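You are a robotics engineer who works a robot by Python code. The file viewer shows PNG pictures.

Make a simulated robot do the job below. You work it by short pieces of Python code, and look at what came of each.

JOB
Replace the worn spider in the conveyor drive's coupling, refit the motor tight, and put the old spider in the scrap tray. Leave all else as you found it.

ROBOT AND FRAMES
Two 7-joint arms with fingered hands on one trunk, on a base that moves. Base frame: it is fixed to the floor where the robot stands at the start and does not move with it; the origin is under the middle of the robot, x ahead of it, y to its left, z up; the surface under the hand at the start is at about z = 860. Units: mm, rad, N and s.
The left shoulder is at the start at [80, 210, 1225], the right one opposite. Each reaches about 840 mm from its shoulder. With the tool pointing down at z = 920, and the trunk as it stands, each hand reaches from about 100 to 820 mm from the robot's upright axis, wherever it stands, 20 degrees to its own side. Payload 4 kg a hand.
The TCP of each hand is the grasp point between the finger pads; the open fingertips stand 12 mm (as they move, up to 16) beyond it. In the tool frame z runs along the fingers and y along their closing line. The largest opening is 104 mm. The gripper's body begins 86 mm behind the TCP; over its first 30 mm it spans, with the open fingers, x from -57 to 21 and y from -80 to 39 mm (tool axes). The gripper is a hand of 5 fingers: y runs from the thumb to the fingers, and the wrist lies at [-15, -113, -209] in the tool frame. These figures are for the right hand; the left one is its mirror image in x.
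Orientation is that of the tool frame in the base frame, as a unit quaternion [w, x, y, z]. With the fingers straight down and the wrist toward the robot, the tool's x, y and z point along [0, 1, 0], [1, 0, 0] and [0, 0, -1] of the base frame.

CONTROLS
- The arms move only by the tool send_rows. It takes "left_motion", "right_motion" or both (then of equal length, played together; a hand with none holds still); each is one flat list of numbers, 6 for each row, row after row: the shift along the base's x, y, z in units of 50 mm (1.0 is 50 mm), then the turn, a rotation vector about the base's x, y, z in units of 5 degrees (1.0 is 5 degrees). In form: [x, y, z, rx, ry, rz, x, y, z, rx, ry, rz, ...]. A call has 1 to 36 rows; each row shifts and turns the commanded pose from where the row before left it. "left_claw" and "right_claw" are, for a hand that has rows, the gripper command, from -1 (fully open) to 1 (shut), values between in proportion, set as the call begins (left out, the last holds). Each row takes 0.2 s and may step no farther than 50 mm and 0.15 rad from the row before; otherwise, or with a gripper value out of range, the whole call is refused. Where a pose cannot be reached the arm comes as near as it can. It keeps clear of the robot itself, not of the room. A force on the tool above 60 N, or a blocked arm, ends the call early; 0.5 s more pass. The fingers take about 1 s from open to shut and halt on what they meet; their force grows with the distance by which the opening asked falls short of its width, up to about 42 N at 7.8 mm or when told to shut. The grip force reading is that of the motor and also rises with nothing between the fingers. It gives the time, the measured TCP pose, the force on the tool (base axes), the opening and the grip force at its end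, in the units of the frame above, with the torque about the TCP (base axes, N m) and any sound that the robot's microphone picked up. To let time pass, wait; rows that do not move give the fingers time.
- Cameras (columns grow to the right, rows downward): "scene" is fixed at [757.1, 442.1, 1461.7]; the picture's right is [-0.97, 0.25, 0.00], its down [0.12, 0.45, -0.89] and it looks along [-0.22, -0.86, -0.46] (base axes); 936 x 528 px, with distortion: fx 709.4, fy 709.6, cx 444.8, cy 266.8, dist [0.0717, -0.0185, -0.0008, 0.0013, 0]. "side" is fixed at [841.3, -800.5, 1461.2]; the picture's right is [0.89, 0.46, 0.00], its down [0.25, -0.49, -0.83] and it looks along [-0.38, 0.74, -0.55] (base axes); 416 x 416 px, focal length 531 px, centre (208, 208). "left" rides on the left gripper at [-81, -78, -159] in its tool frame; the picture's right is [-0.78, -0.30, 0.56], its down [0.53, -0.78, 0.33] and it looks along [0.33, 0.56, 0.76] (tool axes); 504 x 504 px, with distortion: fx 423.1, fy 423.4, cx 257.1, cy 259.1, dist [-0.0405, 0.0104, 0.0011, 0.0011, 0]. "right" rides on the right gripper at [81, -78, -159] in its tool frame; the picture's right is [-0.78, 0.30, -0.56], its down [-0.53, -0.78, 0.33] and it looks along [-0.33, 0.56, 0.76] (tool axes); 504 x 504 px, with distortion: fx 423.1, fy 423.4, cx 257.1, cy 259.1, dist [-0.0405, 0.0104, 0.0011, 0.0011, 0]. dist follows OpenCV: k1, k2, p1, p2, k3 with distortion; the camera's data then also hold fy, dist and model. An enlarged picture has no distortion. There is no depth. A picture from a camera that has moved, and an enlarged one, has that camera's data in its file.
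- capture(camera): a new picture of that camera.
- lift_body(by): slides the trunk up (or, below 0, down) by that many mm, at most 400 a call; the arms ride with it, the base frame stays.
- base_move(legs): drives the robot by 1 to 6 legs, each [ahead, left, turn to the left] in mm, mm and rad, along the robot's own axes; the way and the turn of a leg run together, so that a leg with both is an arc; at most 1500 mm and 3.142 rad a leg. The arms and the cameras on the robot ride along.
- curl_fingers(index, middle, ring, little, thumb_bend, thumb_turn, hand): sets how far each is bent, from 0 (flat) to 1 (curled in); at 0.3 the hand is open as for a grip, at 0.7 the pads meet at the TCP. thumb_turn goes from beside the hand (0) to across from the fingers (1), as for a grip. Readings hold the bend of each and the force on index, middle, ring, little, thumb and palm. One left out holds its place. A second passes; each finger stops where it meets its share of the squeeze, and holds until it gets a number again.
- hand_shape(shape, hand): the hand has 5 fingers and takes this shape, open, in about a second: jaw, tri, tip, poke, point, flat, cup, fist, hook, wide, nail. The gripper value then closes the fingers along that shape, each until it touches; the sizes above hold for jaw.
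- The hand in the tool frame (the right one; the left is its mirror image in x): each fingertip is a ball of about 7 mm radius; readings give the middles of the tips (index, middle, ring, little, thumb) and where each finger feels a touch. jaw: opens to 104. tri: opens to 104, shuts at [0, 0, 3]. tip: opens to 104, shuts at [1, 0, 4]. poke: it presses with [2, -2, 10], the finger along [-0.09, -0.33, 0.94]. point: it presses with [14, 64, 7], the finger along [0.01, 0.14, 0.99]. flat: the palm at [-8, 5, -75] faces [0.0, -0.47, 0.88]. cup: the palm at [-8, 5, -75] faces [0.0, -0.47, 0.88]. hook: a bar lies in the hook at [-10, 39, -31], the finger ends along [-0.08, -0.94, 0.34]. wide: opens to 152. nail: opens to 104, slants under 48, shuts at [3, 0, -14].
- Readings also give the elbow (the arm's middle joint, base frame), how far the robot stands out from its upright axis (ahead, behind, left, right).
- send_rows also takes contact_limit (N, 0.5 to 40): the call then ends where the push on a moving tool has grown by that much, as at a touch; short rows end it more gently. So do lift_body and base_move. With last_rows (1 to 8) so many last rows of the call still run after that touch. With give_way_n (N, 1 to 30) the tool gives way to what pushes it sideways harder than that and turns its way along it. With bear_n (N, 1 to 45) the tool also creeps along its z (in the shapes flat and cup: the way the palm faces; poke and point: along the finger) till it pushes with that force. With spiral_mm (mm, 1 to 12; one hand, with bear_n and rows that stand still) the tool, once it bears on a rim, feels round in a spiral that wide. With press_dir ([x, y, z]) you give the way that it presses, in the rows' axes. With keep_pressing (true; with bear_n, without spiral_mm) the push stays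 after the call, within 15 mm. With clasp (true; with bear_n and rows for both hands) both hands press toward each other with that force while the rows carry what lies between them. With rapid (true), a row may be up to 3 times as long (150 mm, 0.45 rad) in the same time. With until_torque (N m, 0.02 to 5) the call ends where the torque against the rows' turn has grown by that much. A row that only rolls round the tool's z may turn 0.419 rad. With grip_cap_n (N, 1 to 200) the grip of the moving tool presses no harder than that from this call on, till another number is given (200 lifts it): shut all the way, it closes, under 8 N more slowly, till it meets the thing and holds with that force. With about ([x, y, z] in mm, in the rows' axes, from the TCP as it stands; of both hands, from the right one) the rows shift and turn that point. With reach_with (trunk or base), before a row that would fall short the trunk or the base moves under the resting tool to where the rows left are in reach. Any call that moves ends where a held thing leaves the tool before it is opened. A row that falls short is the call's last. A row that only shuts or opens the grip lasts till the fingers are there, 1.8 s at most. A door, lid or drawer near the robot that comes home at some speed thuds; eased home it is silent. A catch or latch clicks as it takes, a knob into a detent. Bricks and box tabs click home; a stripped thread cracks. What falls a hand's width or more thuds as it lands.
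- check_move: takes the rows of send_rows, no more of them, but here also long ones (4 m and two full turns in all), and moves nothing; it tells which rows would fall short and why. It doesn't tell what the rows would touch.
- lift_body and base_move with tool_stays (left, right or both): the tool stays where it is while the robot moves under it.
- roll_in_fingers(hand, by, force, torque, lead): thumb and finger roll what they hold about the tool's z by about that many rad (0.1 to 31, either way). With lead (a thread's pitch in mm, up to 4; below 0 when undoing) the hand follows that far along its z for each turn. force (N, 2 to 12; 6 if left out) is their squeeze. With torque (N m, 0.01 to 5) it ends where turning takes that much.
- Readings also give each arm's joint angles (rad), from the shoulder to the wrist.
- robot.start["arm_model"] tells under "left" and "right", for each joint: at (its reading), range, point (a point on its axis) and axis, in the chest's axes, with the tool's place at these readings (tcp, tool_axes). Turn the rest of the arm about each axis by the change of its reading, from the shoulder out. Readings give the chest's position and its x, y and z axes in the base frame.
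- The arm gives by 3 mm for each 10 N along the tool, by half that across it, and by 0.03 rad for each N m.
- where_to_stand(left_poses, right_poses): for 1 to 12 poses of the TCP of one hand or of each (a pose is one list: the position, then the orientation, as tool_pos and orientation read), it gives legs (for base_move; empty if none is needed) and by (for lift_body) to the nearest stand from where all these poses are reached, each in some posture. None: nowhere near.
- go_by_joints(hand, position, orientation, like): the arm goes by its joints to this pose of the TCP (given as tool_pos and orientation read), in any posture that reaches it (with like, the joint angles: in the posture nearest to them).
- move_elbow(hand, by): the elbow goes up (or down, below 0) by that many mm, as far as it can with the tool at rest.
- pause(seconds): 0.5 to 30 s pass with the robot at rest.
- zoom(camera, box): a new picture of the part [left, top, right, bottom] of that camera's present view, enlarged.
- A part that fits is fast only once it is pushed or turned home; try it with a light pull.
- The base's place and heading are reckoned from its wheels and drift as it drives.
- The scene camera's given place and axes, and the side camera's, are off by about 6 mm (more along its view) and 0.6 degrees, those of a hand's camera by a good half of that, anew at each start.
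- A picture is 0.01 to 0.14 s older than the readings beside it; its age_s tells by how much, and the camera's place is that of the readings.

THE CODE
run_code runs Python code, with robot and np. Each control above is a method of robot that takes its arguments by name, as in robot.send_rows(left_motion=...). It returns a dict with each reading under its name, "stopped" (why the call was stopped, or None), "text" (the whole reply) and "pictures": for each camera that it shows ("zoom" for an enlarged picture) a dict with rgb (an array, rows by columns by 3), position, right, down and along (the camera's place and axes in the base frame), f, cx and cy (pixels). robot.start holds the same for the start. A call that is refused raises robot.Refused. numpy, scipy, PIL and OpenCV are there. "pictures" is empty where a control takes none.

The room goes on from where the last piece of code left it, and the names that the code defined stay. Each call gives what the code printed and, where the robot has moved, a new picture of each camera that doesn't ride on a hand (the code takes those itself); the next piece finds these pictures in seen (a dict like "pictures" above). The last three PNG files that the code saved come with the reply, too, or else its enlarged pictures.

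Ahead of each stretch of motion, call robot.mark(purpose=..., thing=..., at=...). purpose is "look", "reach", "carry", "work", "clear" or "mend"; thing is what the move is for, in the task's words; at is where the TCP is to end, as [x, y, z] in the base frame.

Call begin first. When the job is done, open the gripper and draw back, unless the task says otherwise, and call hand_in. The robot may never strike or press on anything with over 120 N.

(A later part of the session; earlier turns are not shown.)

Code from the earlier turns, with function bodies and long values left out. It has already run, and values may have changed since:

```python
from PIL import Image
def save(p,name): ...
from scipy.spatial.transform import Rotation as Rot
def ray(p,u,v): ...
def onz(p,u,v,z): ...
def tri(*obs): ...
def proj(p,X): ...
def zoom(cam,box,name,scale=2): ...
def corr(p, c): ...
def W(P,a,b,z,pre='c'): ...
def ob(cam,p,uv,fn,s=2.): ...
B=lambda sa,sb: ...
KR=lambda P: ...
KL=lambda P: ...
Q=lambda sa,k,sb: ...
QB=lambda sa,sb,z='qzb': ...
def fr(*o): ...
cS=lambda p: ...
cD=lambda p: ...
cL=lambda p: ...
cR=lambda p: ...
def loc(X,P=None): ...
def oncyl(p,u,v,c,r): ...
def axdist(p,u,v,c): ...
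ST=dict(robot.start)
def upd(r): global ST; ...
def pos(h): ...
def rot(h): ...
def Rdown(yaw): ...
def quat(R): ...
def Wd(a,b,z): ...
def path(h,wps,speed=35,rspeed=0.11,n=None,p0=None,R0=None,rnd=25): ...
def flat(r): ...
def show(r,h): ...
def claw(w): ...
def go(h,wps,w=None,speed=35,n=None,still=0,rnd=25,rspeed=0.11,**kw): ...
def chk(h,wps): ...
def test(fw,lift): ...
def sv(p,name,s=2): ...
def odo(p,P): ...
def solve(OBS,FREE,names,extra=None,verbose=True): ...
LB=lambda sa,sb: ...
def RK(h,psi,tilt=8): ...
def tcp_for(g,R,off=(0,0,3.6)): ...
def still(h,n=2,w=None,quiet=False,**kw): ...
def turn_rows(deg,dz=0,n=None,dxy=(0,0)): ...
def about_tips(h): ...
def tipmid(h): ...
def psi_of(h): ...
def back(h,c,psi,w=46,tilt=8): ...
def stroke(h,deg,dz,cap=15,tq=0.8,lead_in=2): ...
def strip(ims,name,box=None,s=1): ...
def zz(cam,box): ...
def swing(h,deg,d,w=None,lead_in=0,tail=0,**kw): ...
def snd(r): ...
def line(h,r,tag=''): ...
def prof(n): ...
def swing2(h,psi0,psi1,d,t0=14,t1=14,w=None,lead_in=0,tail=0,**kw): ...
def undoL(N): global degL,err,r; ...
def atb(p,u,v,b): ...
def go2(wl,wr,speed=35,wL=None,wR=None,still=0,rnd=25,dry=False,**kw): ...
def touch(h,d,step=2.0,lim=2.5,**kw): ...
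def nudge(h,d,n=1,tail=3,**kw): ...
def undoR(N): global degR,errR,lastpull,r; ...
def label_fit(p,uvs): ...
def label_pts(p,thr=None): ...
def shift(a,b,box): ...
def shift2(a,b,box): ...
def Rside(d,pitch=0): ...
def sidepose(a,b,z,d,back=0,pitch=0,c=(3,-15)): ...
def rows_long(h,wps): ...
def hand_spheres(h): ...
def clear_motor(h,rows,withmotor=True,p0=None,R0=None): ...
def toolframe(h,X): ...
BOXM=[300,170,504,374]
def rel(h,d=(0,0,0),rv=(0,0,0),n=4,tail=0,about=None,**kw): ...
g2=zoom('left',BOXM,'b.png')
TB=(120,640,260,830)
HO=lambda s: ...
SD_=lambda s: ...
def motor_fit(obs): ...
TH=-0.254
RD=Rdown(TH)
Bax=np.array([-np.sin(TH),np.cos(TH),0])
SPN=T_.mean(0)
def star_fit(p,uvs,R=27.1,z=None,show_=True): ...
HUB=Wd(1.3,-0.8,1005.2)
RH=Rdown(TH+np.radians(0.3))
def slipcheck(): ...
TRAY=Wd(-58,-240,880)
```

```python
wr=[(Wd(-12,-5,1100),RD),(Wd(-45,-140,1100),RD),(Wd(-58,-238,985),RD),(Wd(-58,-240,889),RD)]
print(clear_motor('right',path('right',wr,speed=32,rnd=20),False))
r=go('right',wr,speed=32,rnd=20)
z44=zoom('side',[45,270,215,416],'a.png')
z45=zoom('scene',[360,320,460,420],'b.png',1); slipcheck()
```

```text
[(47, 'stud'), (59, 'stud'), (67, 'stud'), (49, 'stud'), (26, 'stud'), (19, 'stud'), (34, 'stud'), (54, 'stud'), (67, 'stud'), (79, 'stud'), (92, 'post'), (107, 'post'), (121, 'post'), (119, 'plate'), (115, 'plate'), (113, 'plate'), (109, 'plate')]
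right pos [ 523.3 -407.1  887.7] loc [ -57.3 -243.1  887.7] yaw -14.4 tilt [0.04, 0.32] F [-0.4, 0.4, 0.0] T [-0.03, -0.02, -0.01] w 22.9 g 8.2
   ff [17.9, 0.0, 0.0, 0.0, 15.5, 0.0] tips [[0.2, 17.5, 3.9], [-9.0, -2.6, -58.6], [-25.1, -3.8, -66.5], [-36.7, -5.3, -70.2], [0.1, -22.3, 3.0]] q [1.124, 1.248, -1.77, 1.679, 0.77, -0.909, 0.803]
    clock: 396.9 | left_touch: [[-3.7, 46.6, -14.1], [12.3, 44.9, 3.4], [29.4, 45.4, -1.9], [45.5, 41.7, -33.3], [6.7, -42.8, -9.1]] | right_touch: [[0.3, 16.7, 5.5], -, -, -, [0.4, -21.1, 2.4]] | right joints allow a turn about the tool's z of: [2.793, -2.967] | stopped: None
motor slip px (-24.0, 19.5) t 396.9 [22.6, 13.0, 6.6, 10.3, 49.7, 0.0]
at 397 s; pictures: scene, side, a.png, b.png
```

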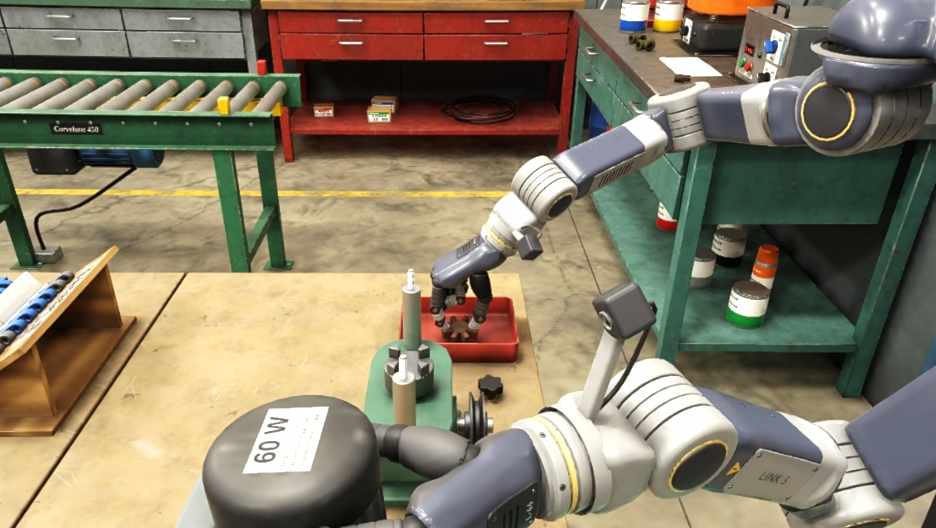

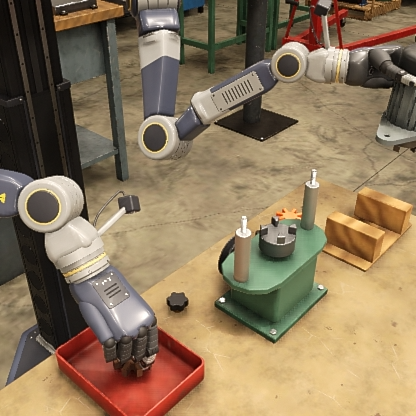

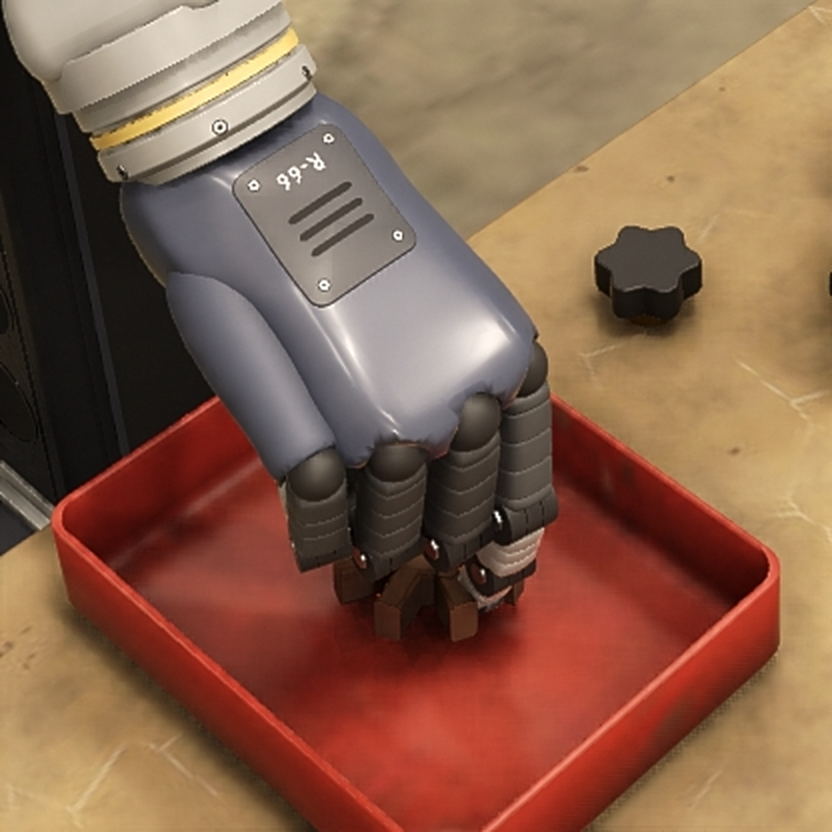

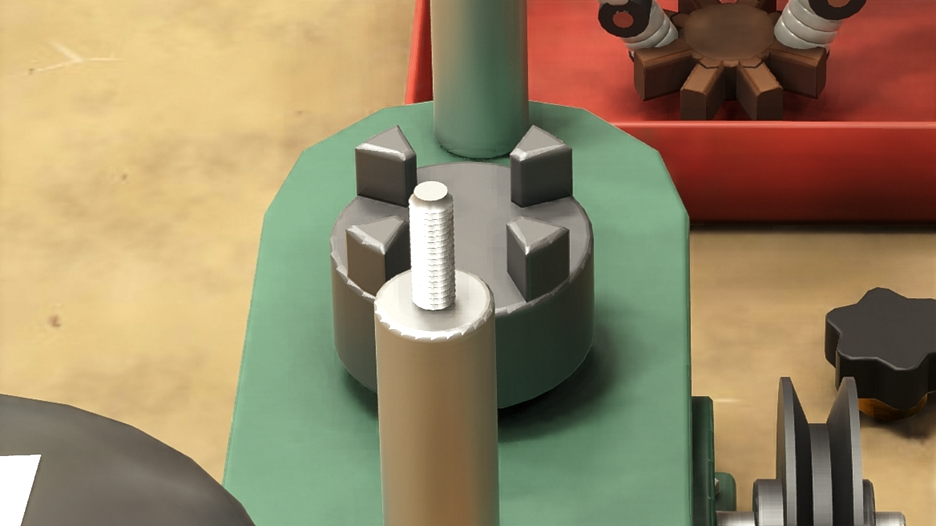

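```python
r=touch('right',[0,0,-12],step=3,lim=2.5)
robot.mark(purpose='clear',thing='old spider',at=list(map(float,Wd(-75,-215,950))))
r=still('right',1,w=68,quiet=True); line('right',r)
z46=zoom('right',[130,220,370,460],'a.png'); slipcheck()
Rq=Rdown(TH+np.radians(36.3))
SPG=np.array([SPN[0],SPN[1],871.0])
wr=[(Wd(-65,-235,945),RD),(Wd(-135,-130,1005),Rdown(TH+np.radians(8))),(Wd(-140,40,1005),Rdown(TH+np.radians(25))),(Wd(-122,150,945),Rq),(SPG+[0,0,42],Rq)]
rr=path('right',wr,speed=35,rnd=25); print(len(rr),clear_motor('right',rr,False))
print(robot.check_move(right_motion=flat(rr))['text'], ST['left_elbow'])
```

```text
right pos [ 524.8 -407.9  880.7] loc [ -55.6 -243.5  880.7] yaw -14.4 tilt [0.13, 0.39] F [0.0, 0.9, 2.3] T [0.03, -0.06, -0.03] w 21.4 g 11.1
   ff [21.5, 0.0, 0.0, 0.1, 19.7, 0.1] tips [[0.2, 17.5, 3.9], [-9.0, -2.6, -58.6], [-25.1, -3.8, -66.5], [-36.7, -5.3, -70.2], [0.1, -22.3, 3.0]] q [1.126, 1.227, -1.778, 1.663, 0.752, -0.894, 0.798]
    clock: 398.4 | left_touch: [[-4.3, 47.0, -15.2], [13.6, 44.7, 2.8], [28.7, 46.0, -1.6], [45.7, 41.6, -32.7], [6.4, -41.7, -10.4]] | right_touch: [[-0.1, 17.7, 5.1], -, -, -, [-1.3, -21.2, 4.6]] | right joints allow a turn about the tool's z of: [2.793, -2.967] | stopped in row 4 (right hand): the force on the tool changed by as much as was asked; the commanded pose now lies on the row's line, as far along as the tool got | stopped: stopped in row 4 (right hand): the force on the tool changed by as much as was asked; the commanded pose now lies on the row's line, as far along as the tool got
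 t 400.4 psi 0.2 tcp [ 524.3 -406.7  880.1] mid [ 524.4 -406.2  876.7] w 71.1 Fm [0.27, 0.03, 0.55] Tz -0.02 ff 0.0 0.0  
motor slip px (-24.2, 20.4) t 400.4 [22.8, 13.1, 6.5, 10.5, 49.8, 0.0]
19 [(111, 'plate'), (114, 'plate'), (107, 'plate'), (89, 'plate'), (66, 'plate'), (50, 'plate'), (49, 'plate'), (52, 'plate'), (38, 'pulley'), (32, 'pulley'), (32, 'pulley'), (35, 'pulley'), (49, 'plate'), (42, 'plate'), (36, 'plate'), (39, 'plate'), (56, 'plate'), (67, 'plate'), (71, 'plate')]
every row is in reach
right fingertips at the last pose, as now bent (base frame): [[627.0, 58.0, 908.0], [587.0, 33.0, 959.0], [590.0, 17.0, 968.0], [594.0, 6.0, 974.0], [549.0, 27.0, 909.0]] [295.0, 50.6, 972.2]
at 400 s; pictures: scene, side, a.png
```

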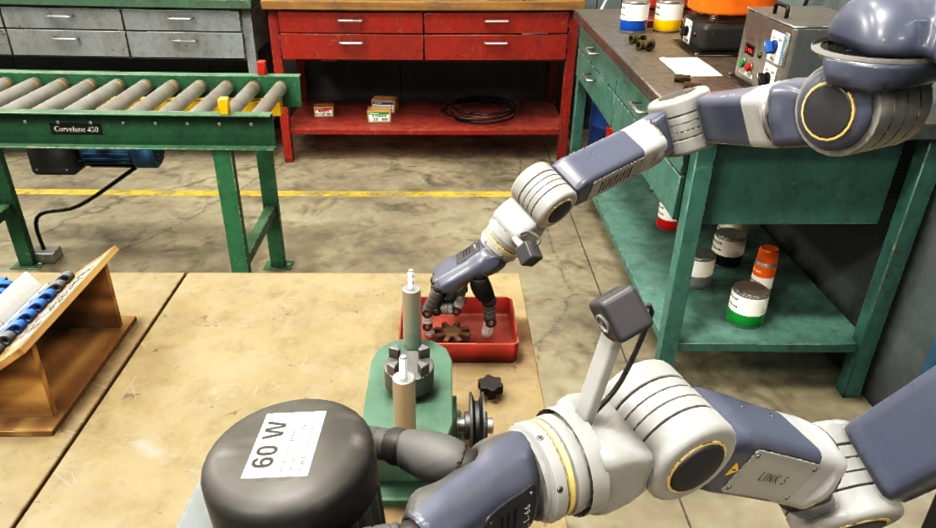

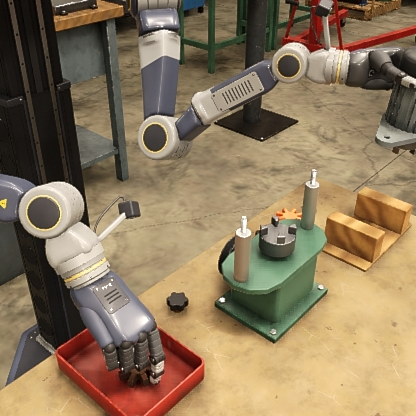

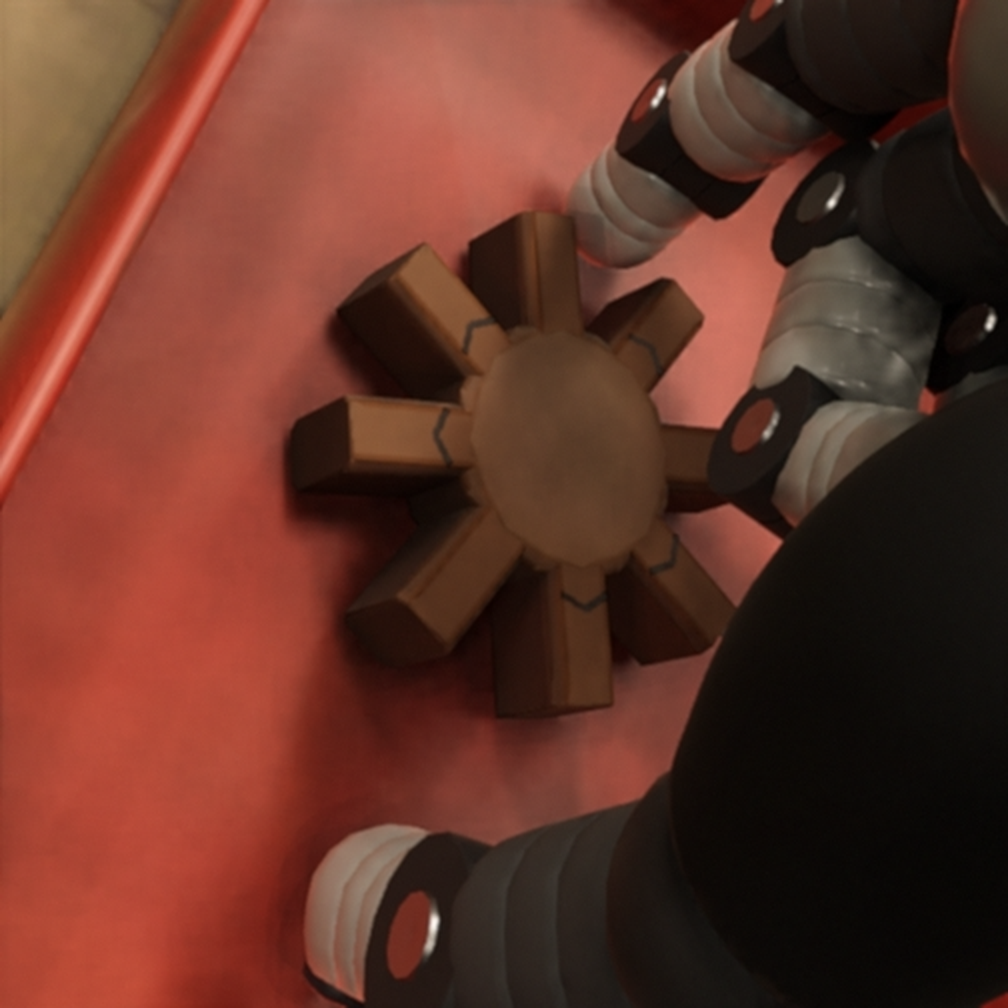

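```python
def segd(p,a,b):
    t=np.clip((p-a)@(b-a)/((b-a)@(b-a)),0,1); return np.linalg.norm(p-a-t*(b-a))
def clear_left(rows):
    el=np.array(ST['left_elbow']); wl_=pos('left')+rot('left').apply([15,-113,-209]); ha=pos('left')+rot('left').apply([15,-10,-70])
    mt=pos('left')+rot('left').apply([0,0,-12])
    p=pos('right');R=rot('right');out=[]
    for row in rows:
        p=p+row[:3]*50;R=Rot.from_rotvec(np.radians(row[3:]*5))*R
        out.append(round(min(min(segd(p+R.apply(c),el,wl_)-48,segd(p+R.apply(c),wl_,ha)-45,segd(p+R.apply(c),mt,mt-[0,0,125])-50,segd(p+R.apply(c),mt-[0,0,95]-90*Bax,mt-[0,0,95]+90*Bax)-22)-rr for c,rr in hand_spheres('right'))))
    return out
print(loc(ST['left_elbow']))
for psi in (36.3,81.3):
    Rq=Rdown(TH+np.radians(psi))
    wr=[(Wd(-65,-235,945),RD),(Wd(-135,-130,1005),Rdown(TH+np.radians(psi*.25))),(Wd(-138,40,1008),Rdown(TH+np.radians(psi*.75))),(Wd(-122,150,960),Rq),(SPG+[0,0,42],Rq),(SPG+[0,0,3],Rq)]
    rr=path('right',wr,speed=35,rnd=25); print(psi,len(rr),[c[0] for c in clear_motor('right',rr,False)],clear_left(rr))
    print(robot.check_move(right_motion=flat(rr))['text'].split('\n')[0])
```

```text
[-394.8  141.2  972.2]
36.3 20 [111, 114, 107, 87, 64, 49, 49, 52, 37, 34, 35, 40, 49, 44, 45, 50, 62, 65, 61, 60] [321, 319, 310, 289, 265, 243, 221, 197, 172, 147, 123, 99, 71, 43, 15, -14, -37, -34, -17, -10]
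every row is in reach
81.3 22 [111, 114, 107, 87, 62, 46, 48, 55, 41, 34, 35, 36, 41, 57, 50, 46, 60, 62, 60, 60, 48, 42] [321, 319, 311, 293, 272, 254, 239, 225, 212, 200, 188, 177, 159, 135, 115, 98, 84, 67, 44, 32, 35, 38]
every row is in reach
at 400 s; pictures: scene, side
```

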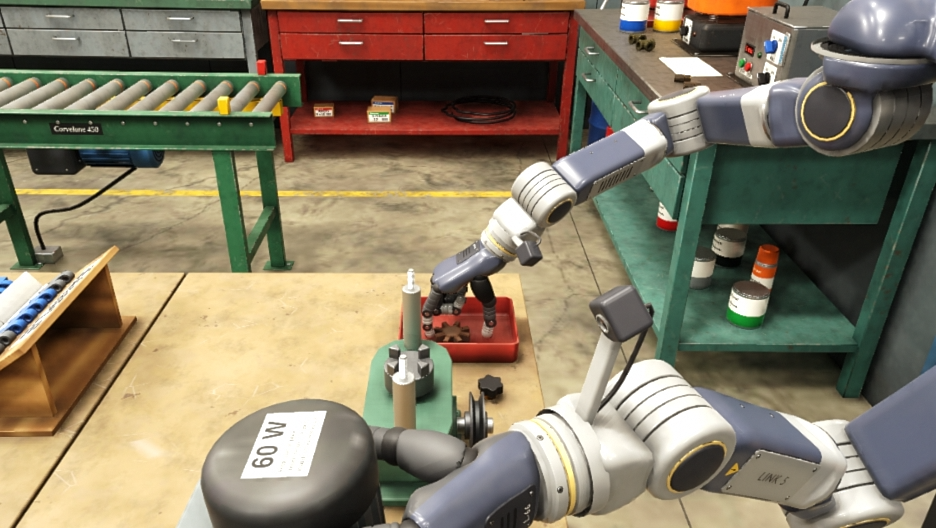

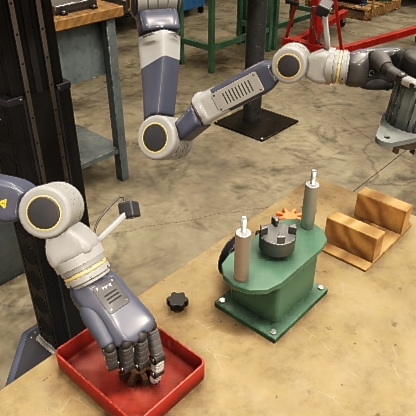

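```python
robot.mark(purpose='reach',thing='new spider',at=list(map(float,SPG+[0,0,3.5])))
wr=wr[:-2]+[(SPG+[0,0,36],Rq)]
r=go('right',wr,speed=35,rnd=25,w=70)
z47=zoom('right',[120,250,340,470],'a.png'); slipcheck()
z48=zoom('side',[250,150,340,240],'b.png')
```

```text
right pos [587.5  43.8 906.3] loc [-110.3  209.3  906.3] yaw 66.5 tilt [0.34, -0.07] F [0.3, -0.7, -0.4] T [0.0, 0.01, 0.01] w 71.9 g 0.1
   ff [0.0, 0.0, 0.0, 0.0, 0.1, 0.1] tips [[0.5, 42.0, 3.6], [-9.9, -4.3, -47.1], [-24.8, -7.2, -56.6], [-35.8, -8.1, -61.9], [-0.1, -43.2, 3.2]] q [-0.045, 1.278, -1.527, 1.084, 1.503, -0.852, -0.37]
    clock: 405.7 | left_touch: [[-4.0, 47.8, -15.3], [12.8, 45.2, 2.5], [29.2, 45.8, -2.1], [45.3, 42.1, -32.7], [6.2, -42.3, -9.8]] | right joints allow a turn about the tool's z of: [1.047, -0.873] | stopped: None
motor slip px (-24.6, 20.7) t 405.7 [22.7, 13.0, 6.5, 10.2, 49.6, 0.0]
at 406 s; pictures: scene, side, a.png, b.png
```

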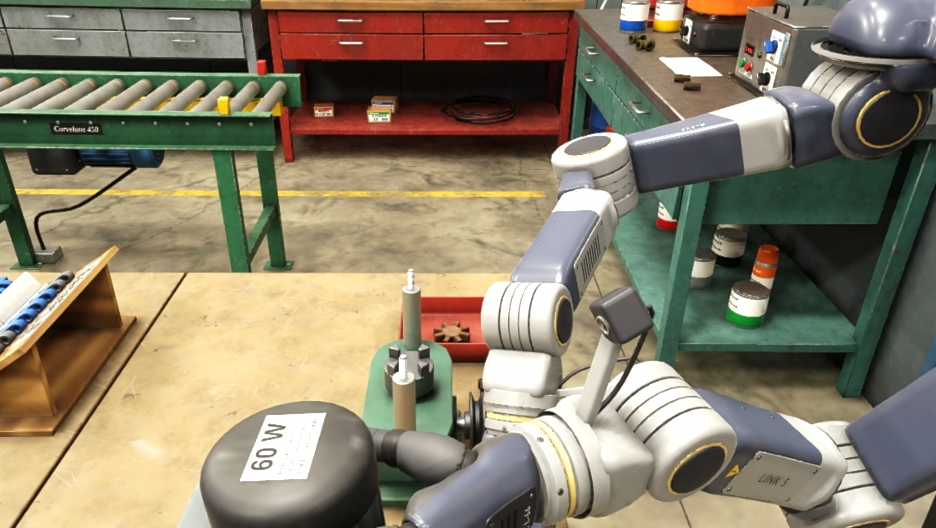

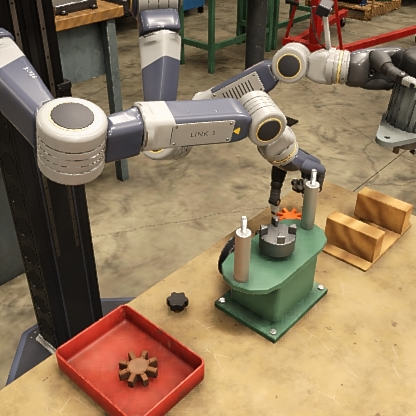

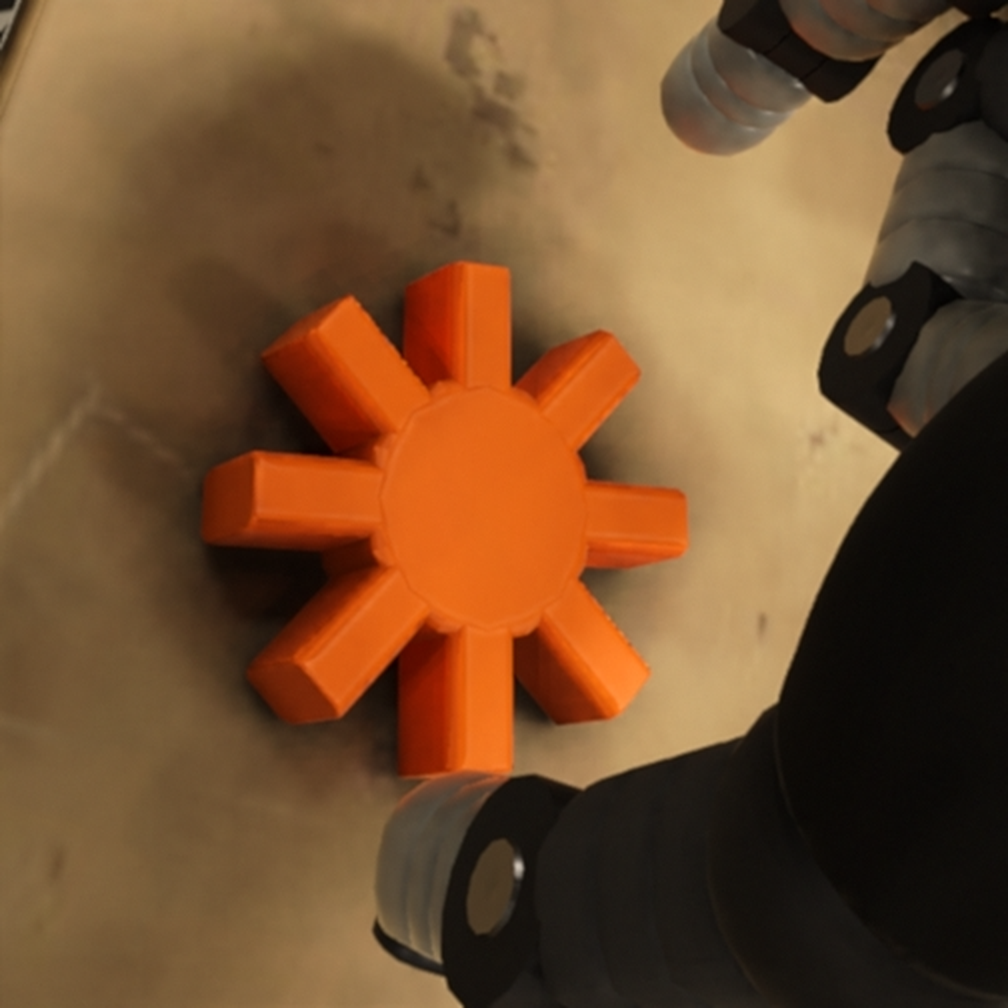

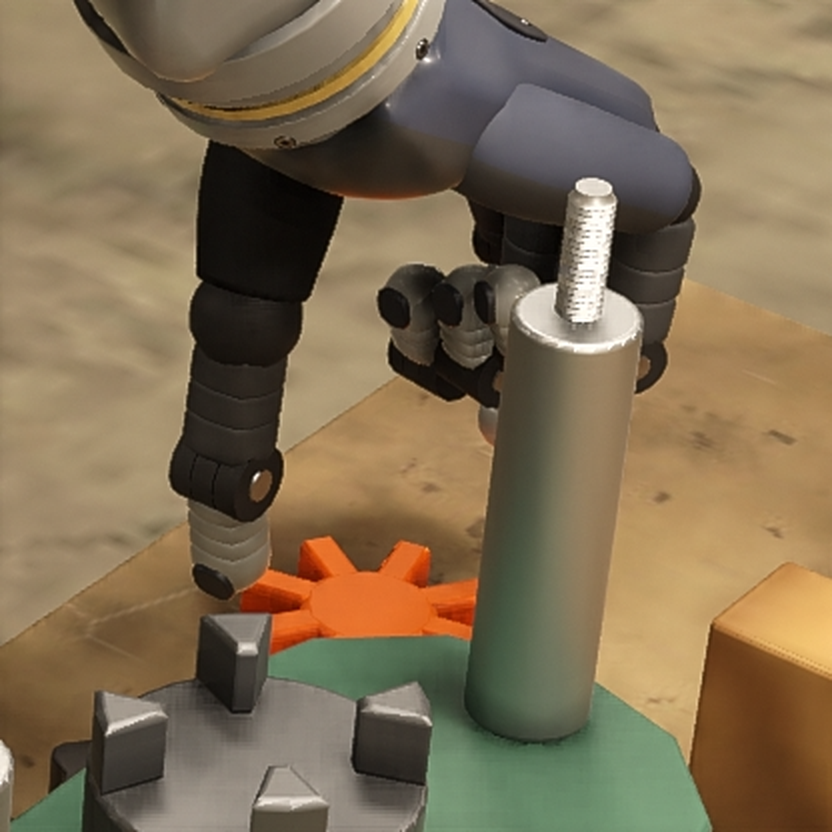

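```python
xn=star_fit(cR(z47),[(487,265),(624,350),(686,520),(633,693),(487,772),(318,688),(256,484),(333,311)])
cn=xn[:3]+rot('right').apply([1.3,1.3,2.4]); print(cn,'in tool',toolframe('right',cn),'gap psi',(np.degrees(xn[3]-TH)+22.5)%45+45,psi_of('right'))
X,e=tri((cR(z47),485,508),(cD(z48),371,605)); print(X,e)
```

```text
centre [590.4  36.9 878.3] loc [-105.8  203.4  878.3] leg angle (drive) 13.9 rms 1.7
[589.7  38.6 875.8] in tool [-3.9 -3.9 30.5] gap psi 81.3591123703324 81.01208192503435
[591.   36.8 877.2] [0.1, 0.1]
at 406 s; pictures: none, as the robot has not moved
```

```python
SPG=np.array([589.8,38.3,871.3])
r=go('right',[(tcp_for(SPG,Rq,(0,-0.6,3.5)),Rq)],speed=14)
print(tipmid('right'))
z49=zoom('right',[130,220,370,460],'a.png')
z48=zoom('side',[255,175,325,245],'b.png')
```

```text
right pos [590.5  37.6 875.9] loc [-105.8  204.1  875.9] yaw 66.6 tilt [-0.34, 0.07] F [-0.9, -0.5, 0.0] T [-0.01, -0.01, -0.01] w 71.9 g 0.1
   ff [0.0, 0.1, 0.0, 0.0, 0.0, 0.1] tips [[0.5, 42.0, 3.6], [-9.9, -4.3, -47.1], [-24.8, -7.2, -56.6], [-35.8, -8.1, -61.9], [-0.1, -43.2, 3.2]] q [-0.054, 1.223, -1.534, 1.019, 1.522, -0.817, -0.445]
    clock: 407.1 | left_touch: [[-4.0, 47.7, -14.9], [13.1, 45.3, 2.7], [29.0, 46.2, -2.7], [46.0, 42.0, -33.4], [5.9, -42.2, -9.7]] | right joints allow a turn about the tool's z of: [1.222, -0.873] | stopped: None
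[590.1  37.1 872.5]
at 407 s; pictures: scene, side, a.png, b.png
```

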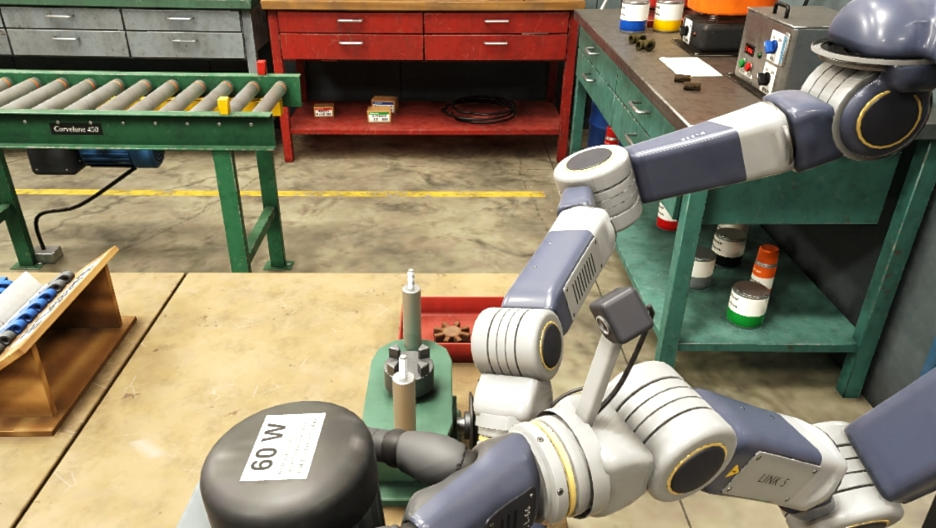

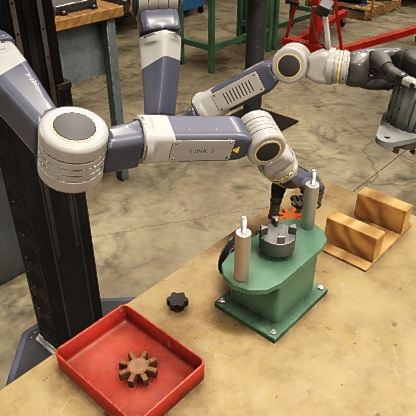

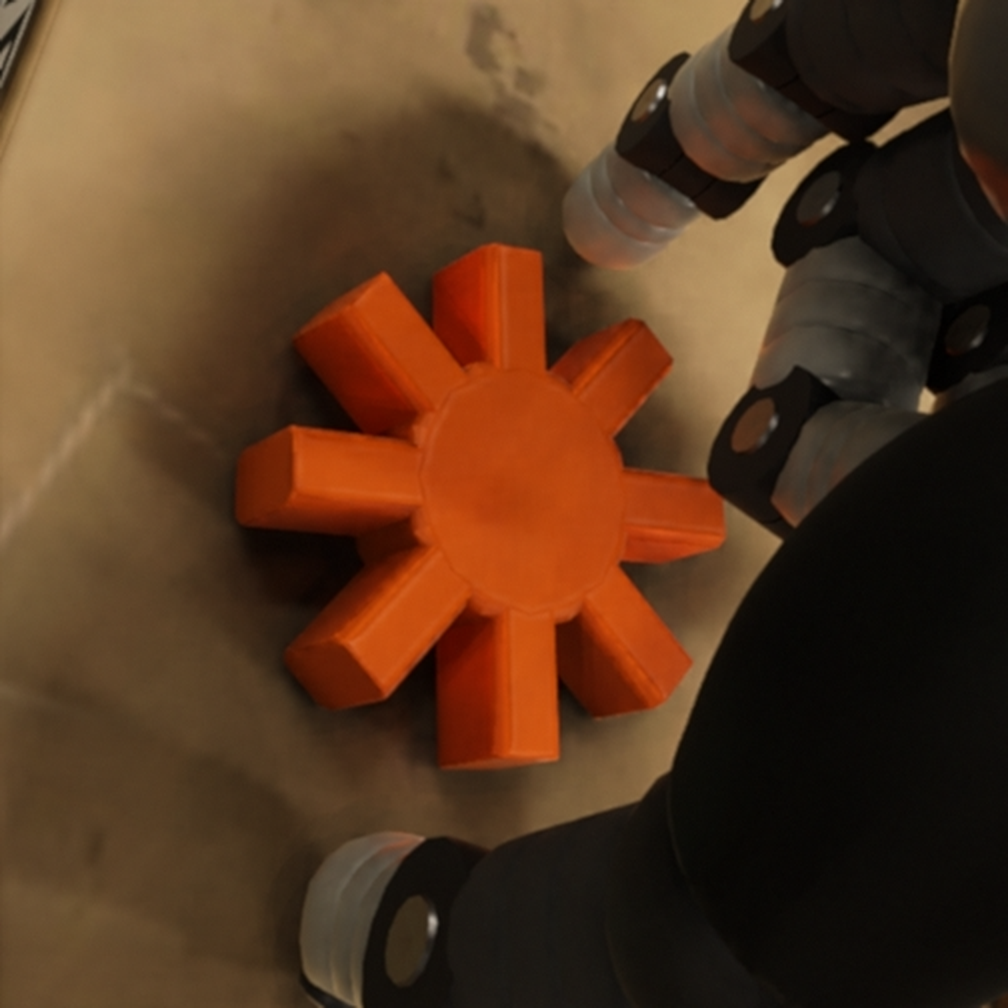

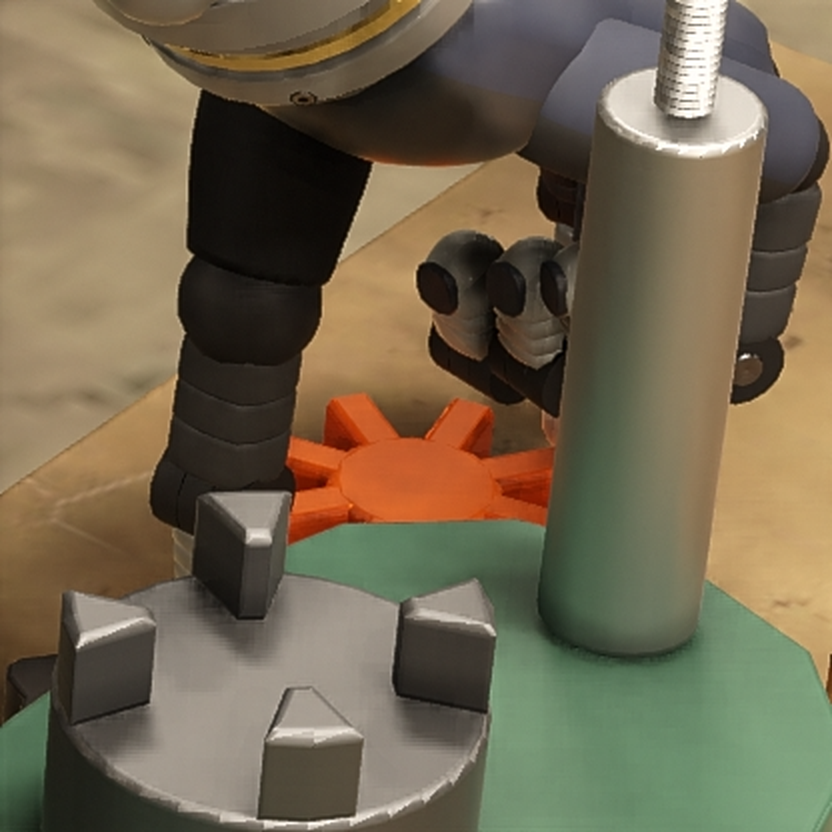

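```python
d=rot('right').apply([0,1.5,1.5])
rows=np.r_[[np.r_[d/50,0,0,0]],np.zeros((5,6))]
r=upd(robot.send_rows(right_motion=flat(rows),right_claw=1.0,grip_cap_n=8)); show(r,'right')
z50=zoom('right',[130,220,370,460],'a.png')
```

```text
right pos [590.3  38.8 873.6] loc [-106.3  205.2  873.6] yaw 66.6 tilt [-0.34, 0.07] F [-1.1, -0.3, -0.3] T [0.03, -0.01, -0.05] w 32.9 g 0.0
   ff [2.7, 0.0, 0.0, 0.0, 2.3, 0.0] tips [[0.5, 23.5, 5.8], [-9.9, -4.3, -47.1], [-24.8, -7.2, -56.6], [-35.8, -8.1, -61.9], [0.1, -30.2, 3.7]] q [-0.063, 1.22, -1.532, 1.011, 1.522, -0.815, -0.449]
    clock: 408.8 | left_mean force: [-0.08, -0.01, -25.6] | left_touch: [[-4.5, 47.3, -15.7], [12.6, 44.9, 2.9], [29.1, 46.2, -1.7], [46.3, 41.7, -33.6], [6.7, -41.3, -10.3]] | right_mean force: [0.01, 0.12, 0.05] | right_touch: [[0.8, 20.1, 5.5], -, -, -, [0.1, -28.0, 4.0]] | right joints allow a turn about the tool's z of: [1.222, -0.873] | stopped: None
at 409 s; pictures: scene, side, a.png
```

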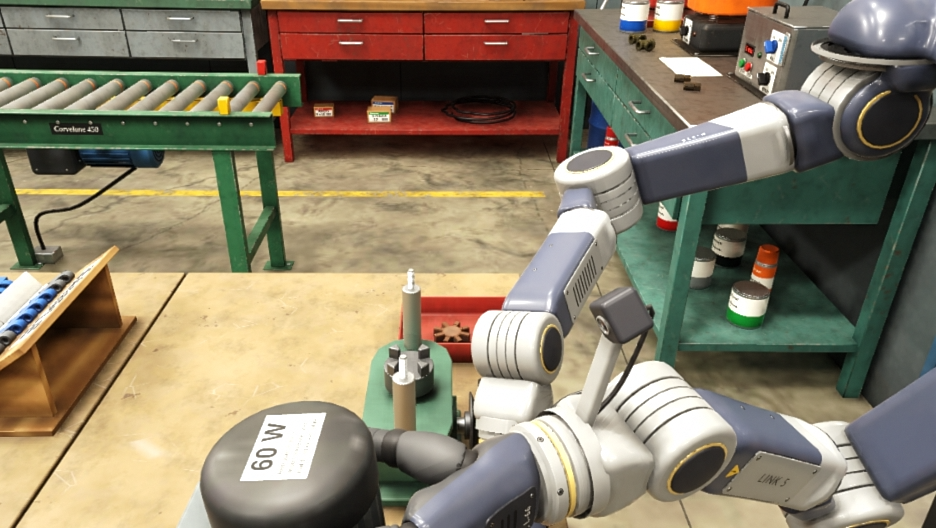

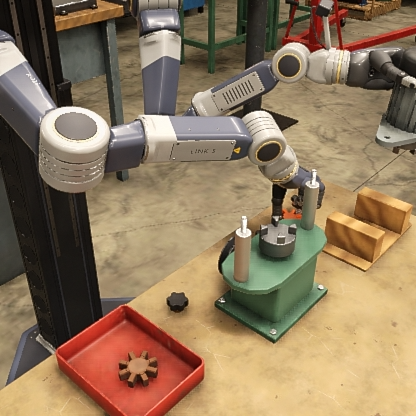

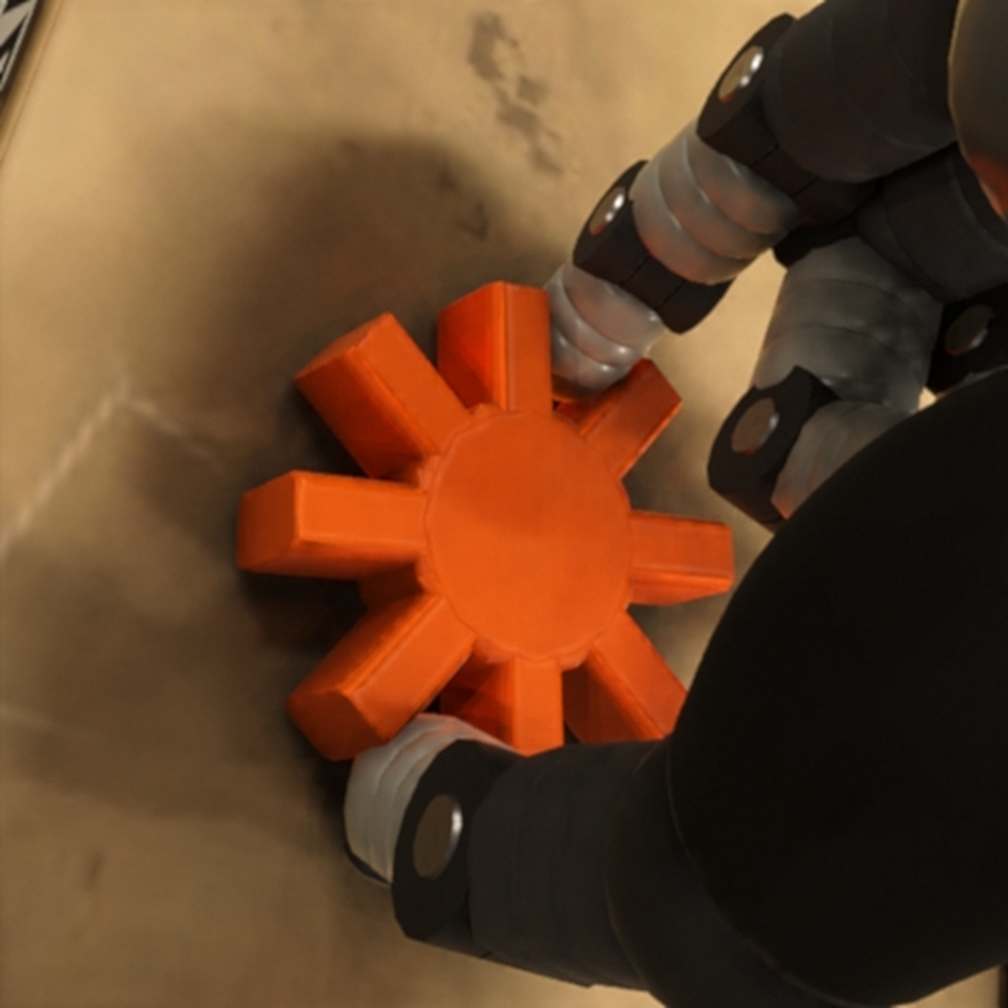

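```python
r=upd(robot.pause(seconds=1.0)); show(r,'right')
z50=zoom('right',[130,220,370,460],'a.png')
```

```text
right pos [591.6  39.6 873.8] loc [-105.2  206.3  873.8] yaw 66.5 tilt [-0.31, 0.18] F [0.8, 0.6, 1.7] T [0.07, -0.01, 0.0] w 14.1 g 0.0
   ff [11.4, 0.1, 0.1, 0.0, 8.0, 0.0] tips [[-0.3, 15.6, 6.8], [-9.9, -4.3, -47.1], [-24.8, -7.2, -56.6], [-35.8, -8.1, -61.9], [0.1, -30.2, 3.7]] q [-0.061, 1.222, -1.532, 1.011, 1.522, -0.815, -0.449]
    clock: 409.8 | left_mean force: [-0.01, -0.06, -25.73] | left_touch: [[-3.9, 47.7, -15.0], [13.0, 45.1, 3.0], [28.8, 46.3, -2.2], [45.3, 42.0, -33.2], [6.7, -41.9, -10.4]] | right_mean force: [0.16, 0.41, 1.1] | right_touch: [[-0.4, 13.8, 5.3], -, -, -, [0.1, -29.4, 4.5]] | stopped: None
at 410 s; pictures: scene, side, a.png
```

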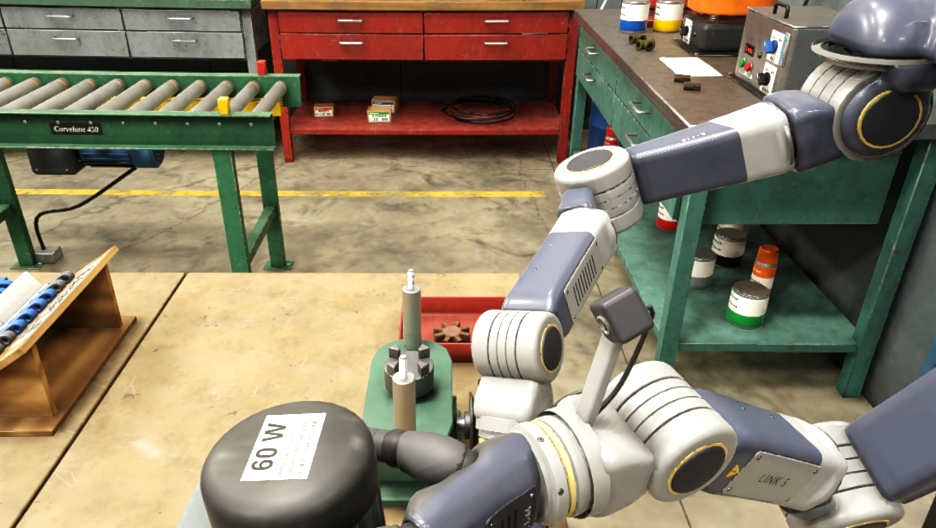

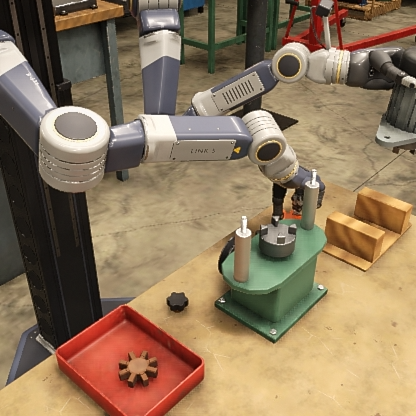

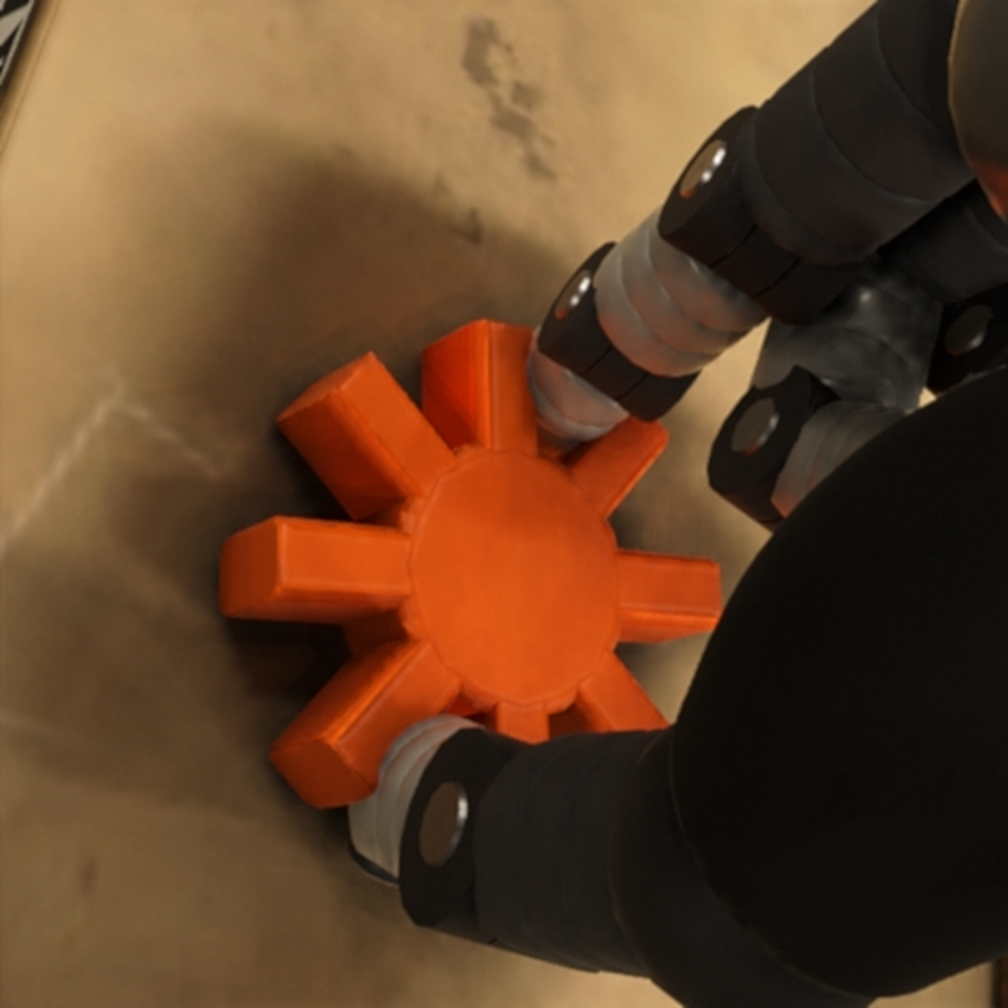

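```python
r=still('right',4,w=33,grip_cap_n=15)
z50=zoom('right',[130,220,370,460],'a.png')
```

```text
right pos [589.6  39.8 873.5] loc [-107.2  206.   873.5] yaw 66.5 tilt [-0.34, 0.07] F [0.1, -0.4, 0.0] T [0.02, 0.03, -0.02] w 31.6 g 3.8
   ff [8.7, 0.0, 0.0, 0.0, 9.7, 0.0] tips [[0.4, 22.1, 2.9], [-8.6, -4.4, -55.2], [-25.9, -6.3, -62.0], [-36.4, -7.7, -68.4], [0.3, -18.4, 2.0]] q [-0.063, 1.22, -1.532, 1.009, 1.522, -0.815, -0.449]
    clock: 411.3 | left_mean force: [0.01, -0.16, -25.52] | left_touch: [[-4.0, 47.2, -15.4], [12.9, 44.9, 3.6], [29.1, 46.4, -1.9], [45.3, 41.6, -32.6], [5.9, -41.5, -9.6]] | right_mean force: [-0.06, 0.15, 0.73] | right_touch: [[0.1, 20.3, 3.8], -, -, -, [-0.1, -17.8, 2.7]] | right joints allow a turn about the tool's z of: [1.222, -0.873] | stopped: None
at 411 s; pictures: scene, side, a.png
```

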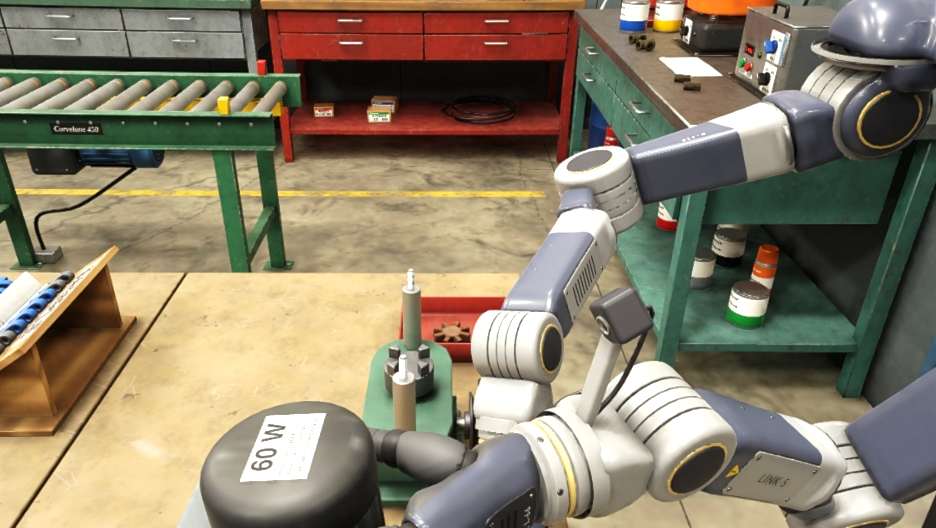

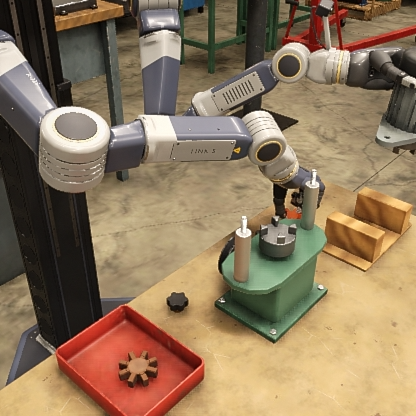

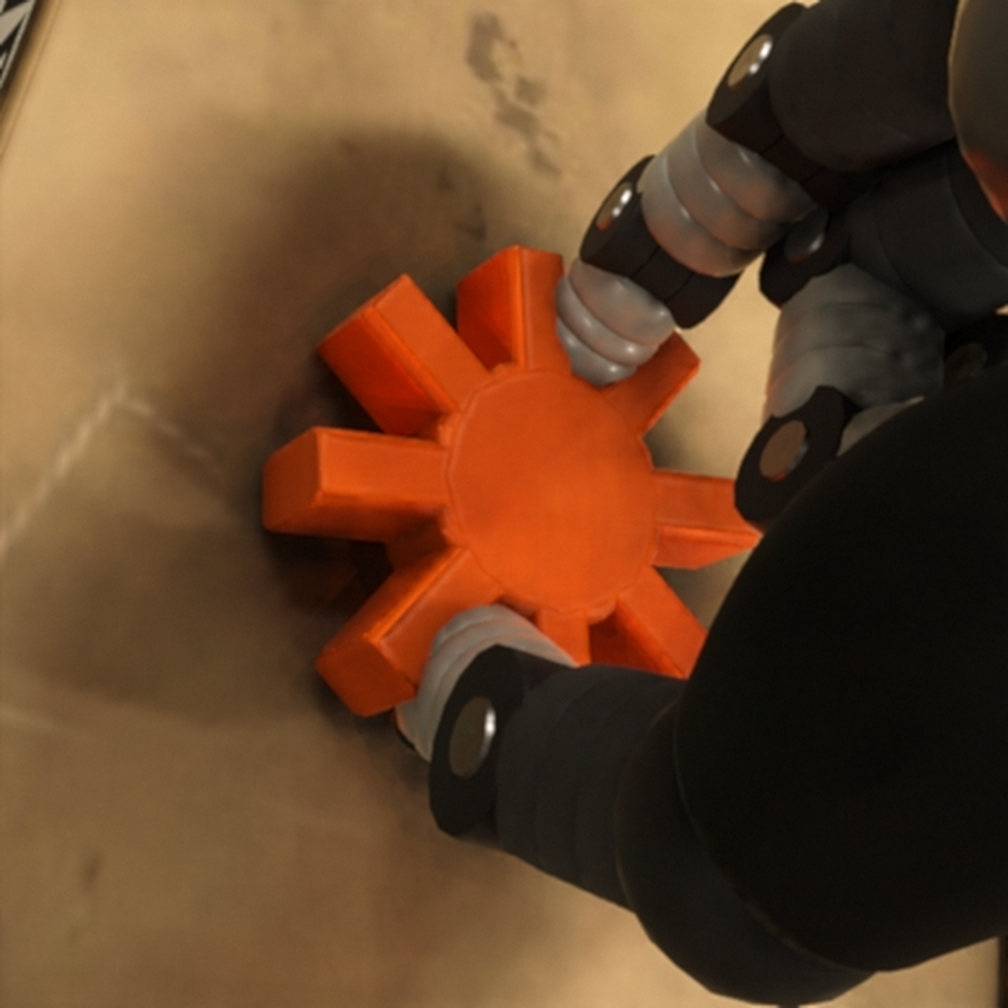

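```python
HUB=Wd(-0.2,0.6,1006.5)
robot.mark(purpose='carry',thing='new spider',at=list(map(float,HUB+[0,0,2.5])))
tgt=tcp_for(HUB+[0,0,26],RH,(0.3,1.8,2.5))
wr=[(pos('right')+[0,0,42],None),(Wd(-124,140,975),Rdown(TH+np.radians(72))),(Wd(-132,50,1025),Rdown(TH+np.radians(35))),(Wd(-85,3,1048),RH),(tgt+[0,0,8],RH),(tgt,RH)]
rr=path('right',wr,speed=30,rnd=15); c1=[c[0] for c in clear_motor('right',rr,False)]; c2=clear_left(rr); print(len(rr),c1,c2)
if min(c1+c2)>12:
    r=go('right',wr,speed=30,rnd=15); slipcheck()
    z51=zoom('right',[130,220,370,460],'a.png')
    z52=zoom('scene',[360,300,460,400],'b.png',1)
    z53=zoom('side',[245,195,315,265],'c.png')
```

```text
21 [45, 58, 60, 64, 67, 65, 61, 50, 44, 47, 58, 60, 61, 61, 61, 59, 47, 36, 40, 45, 42] [38, 33, 38, 52, 69, 80, 85, 91, 98, 104, 111, 114, 115, 116, 118, 122, 126, 135, 145, 152, 152]
right pos [ 634.  -186.1 1041.5] loc [  -6.7   -1.1 1041.5] yaw -14.0 tilt [-0.52, -0.26] F [-0.5, -0.6, 0.6] T [0.0, -0.01, 0.0] w 34.9 g 0.2
   ff [0.1, 0.0, 0.0, 0.1, 1.4, 0.1] tips [[0.0, 24.2, 3.8], [-9.7, -3.6, -46.6], [-25.5, -6.5, -56.3], [-36.8, -7.9, -62.0], [-0.3, -26.0, 2.9]] q [0.328, 1.604, -1.52, 1.449, 1.012, -1.353, 1.157]
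    clock: 416.0 | left_touch: [[-3.6, 46.9, -13.2], [13.3, 45.8, 2.6], [29.0, 46.2, -2.3], [45.9, 41.7, -32.1], [6.2, -41.4, -10.0]] | right_touch: [-, -, -, -, [-1.3, -23.0, 5.0]] | right joints allow a turn about the tool's z of: [1.745, -2.269] | stopped in row 21 (right hand): the held thing left the tool; the commanded pose is now the measured one | stopped: stopped in row 21 (right hand): the held thing left the tool; the commanded pose is now the measured one
motor slip px (-27.7, 22.0) t 416.0 [22.6, 13.1, 6.6, 10.1, 49.6, 0.1]
at 416 s; pictures: scene, side, a.png, b.png, c.png
```

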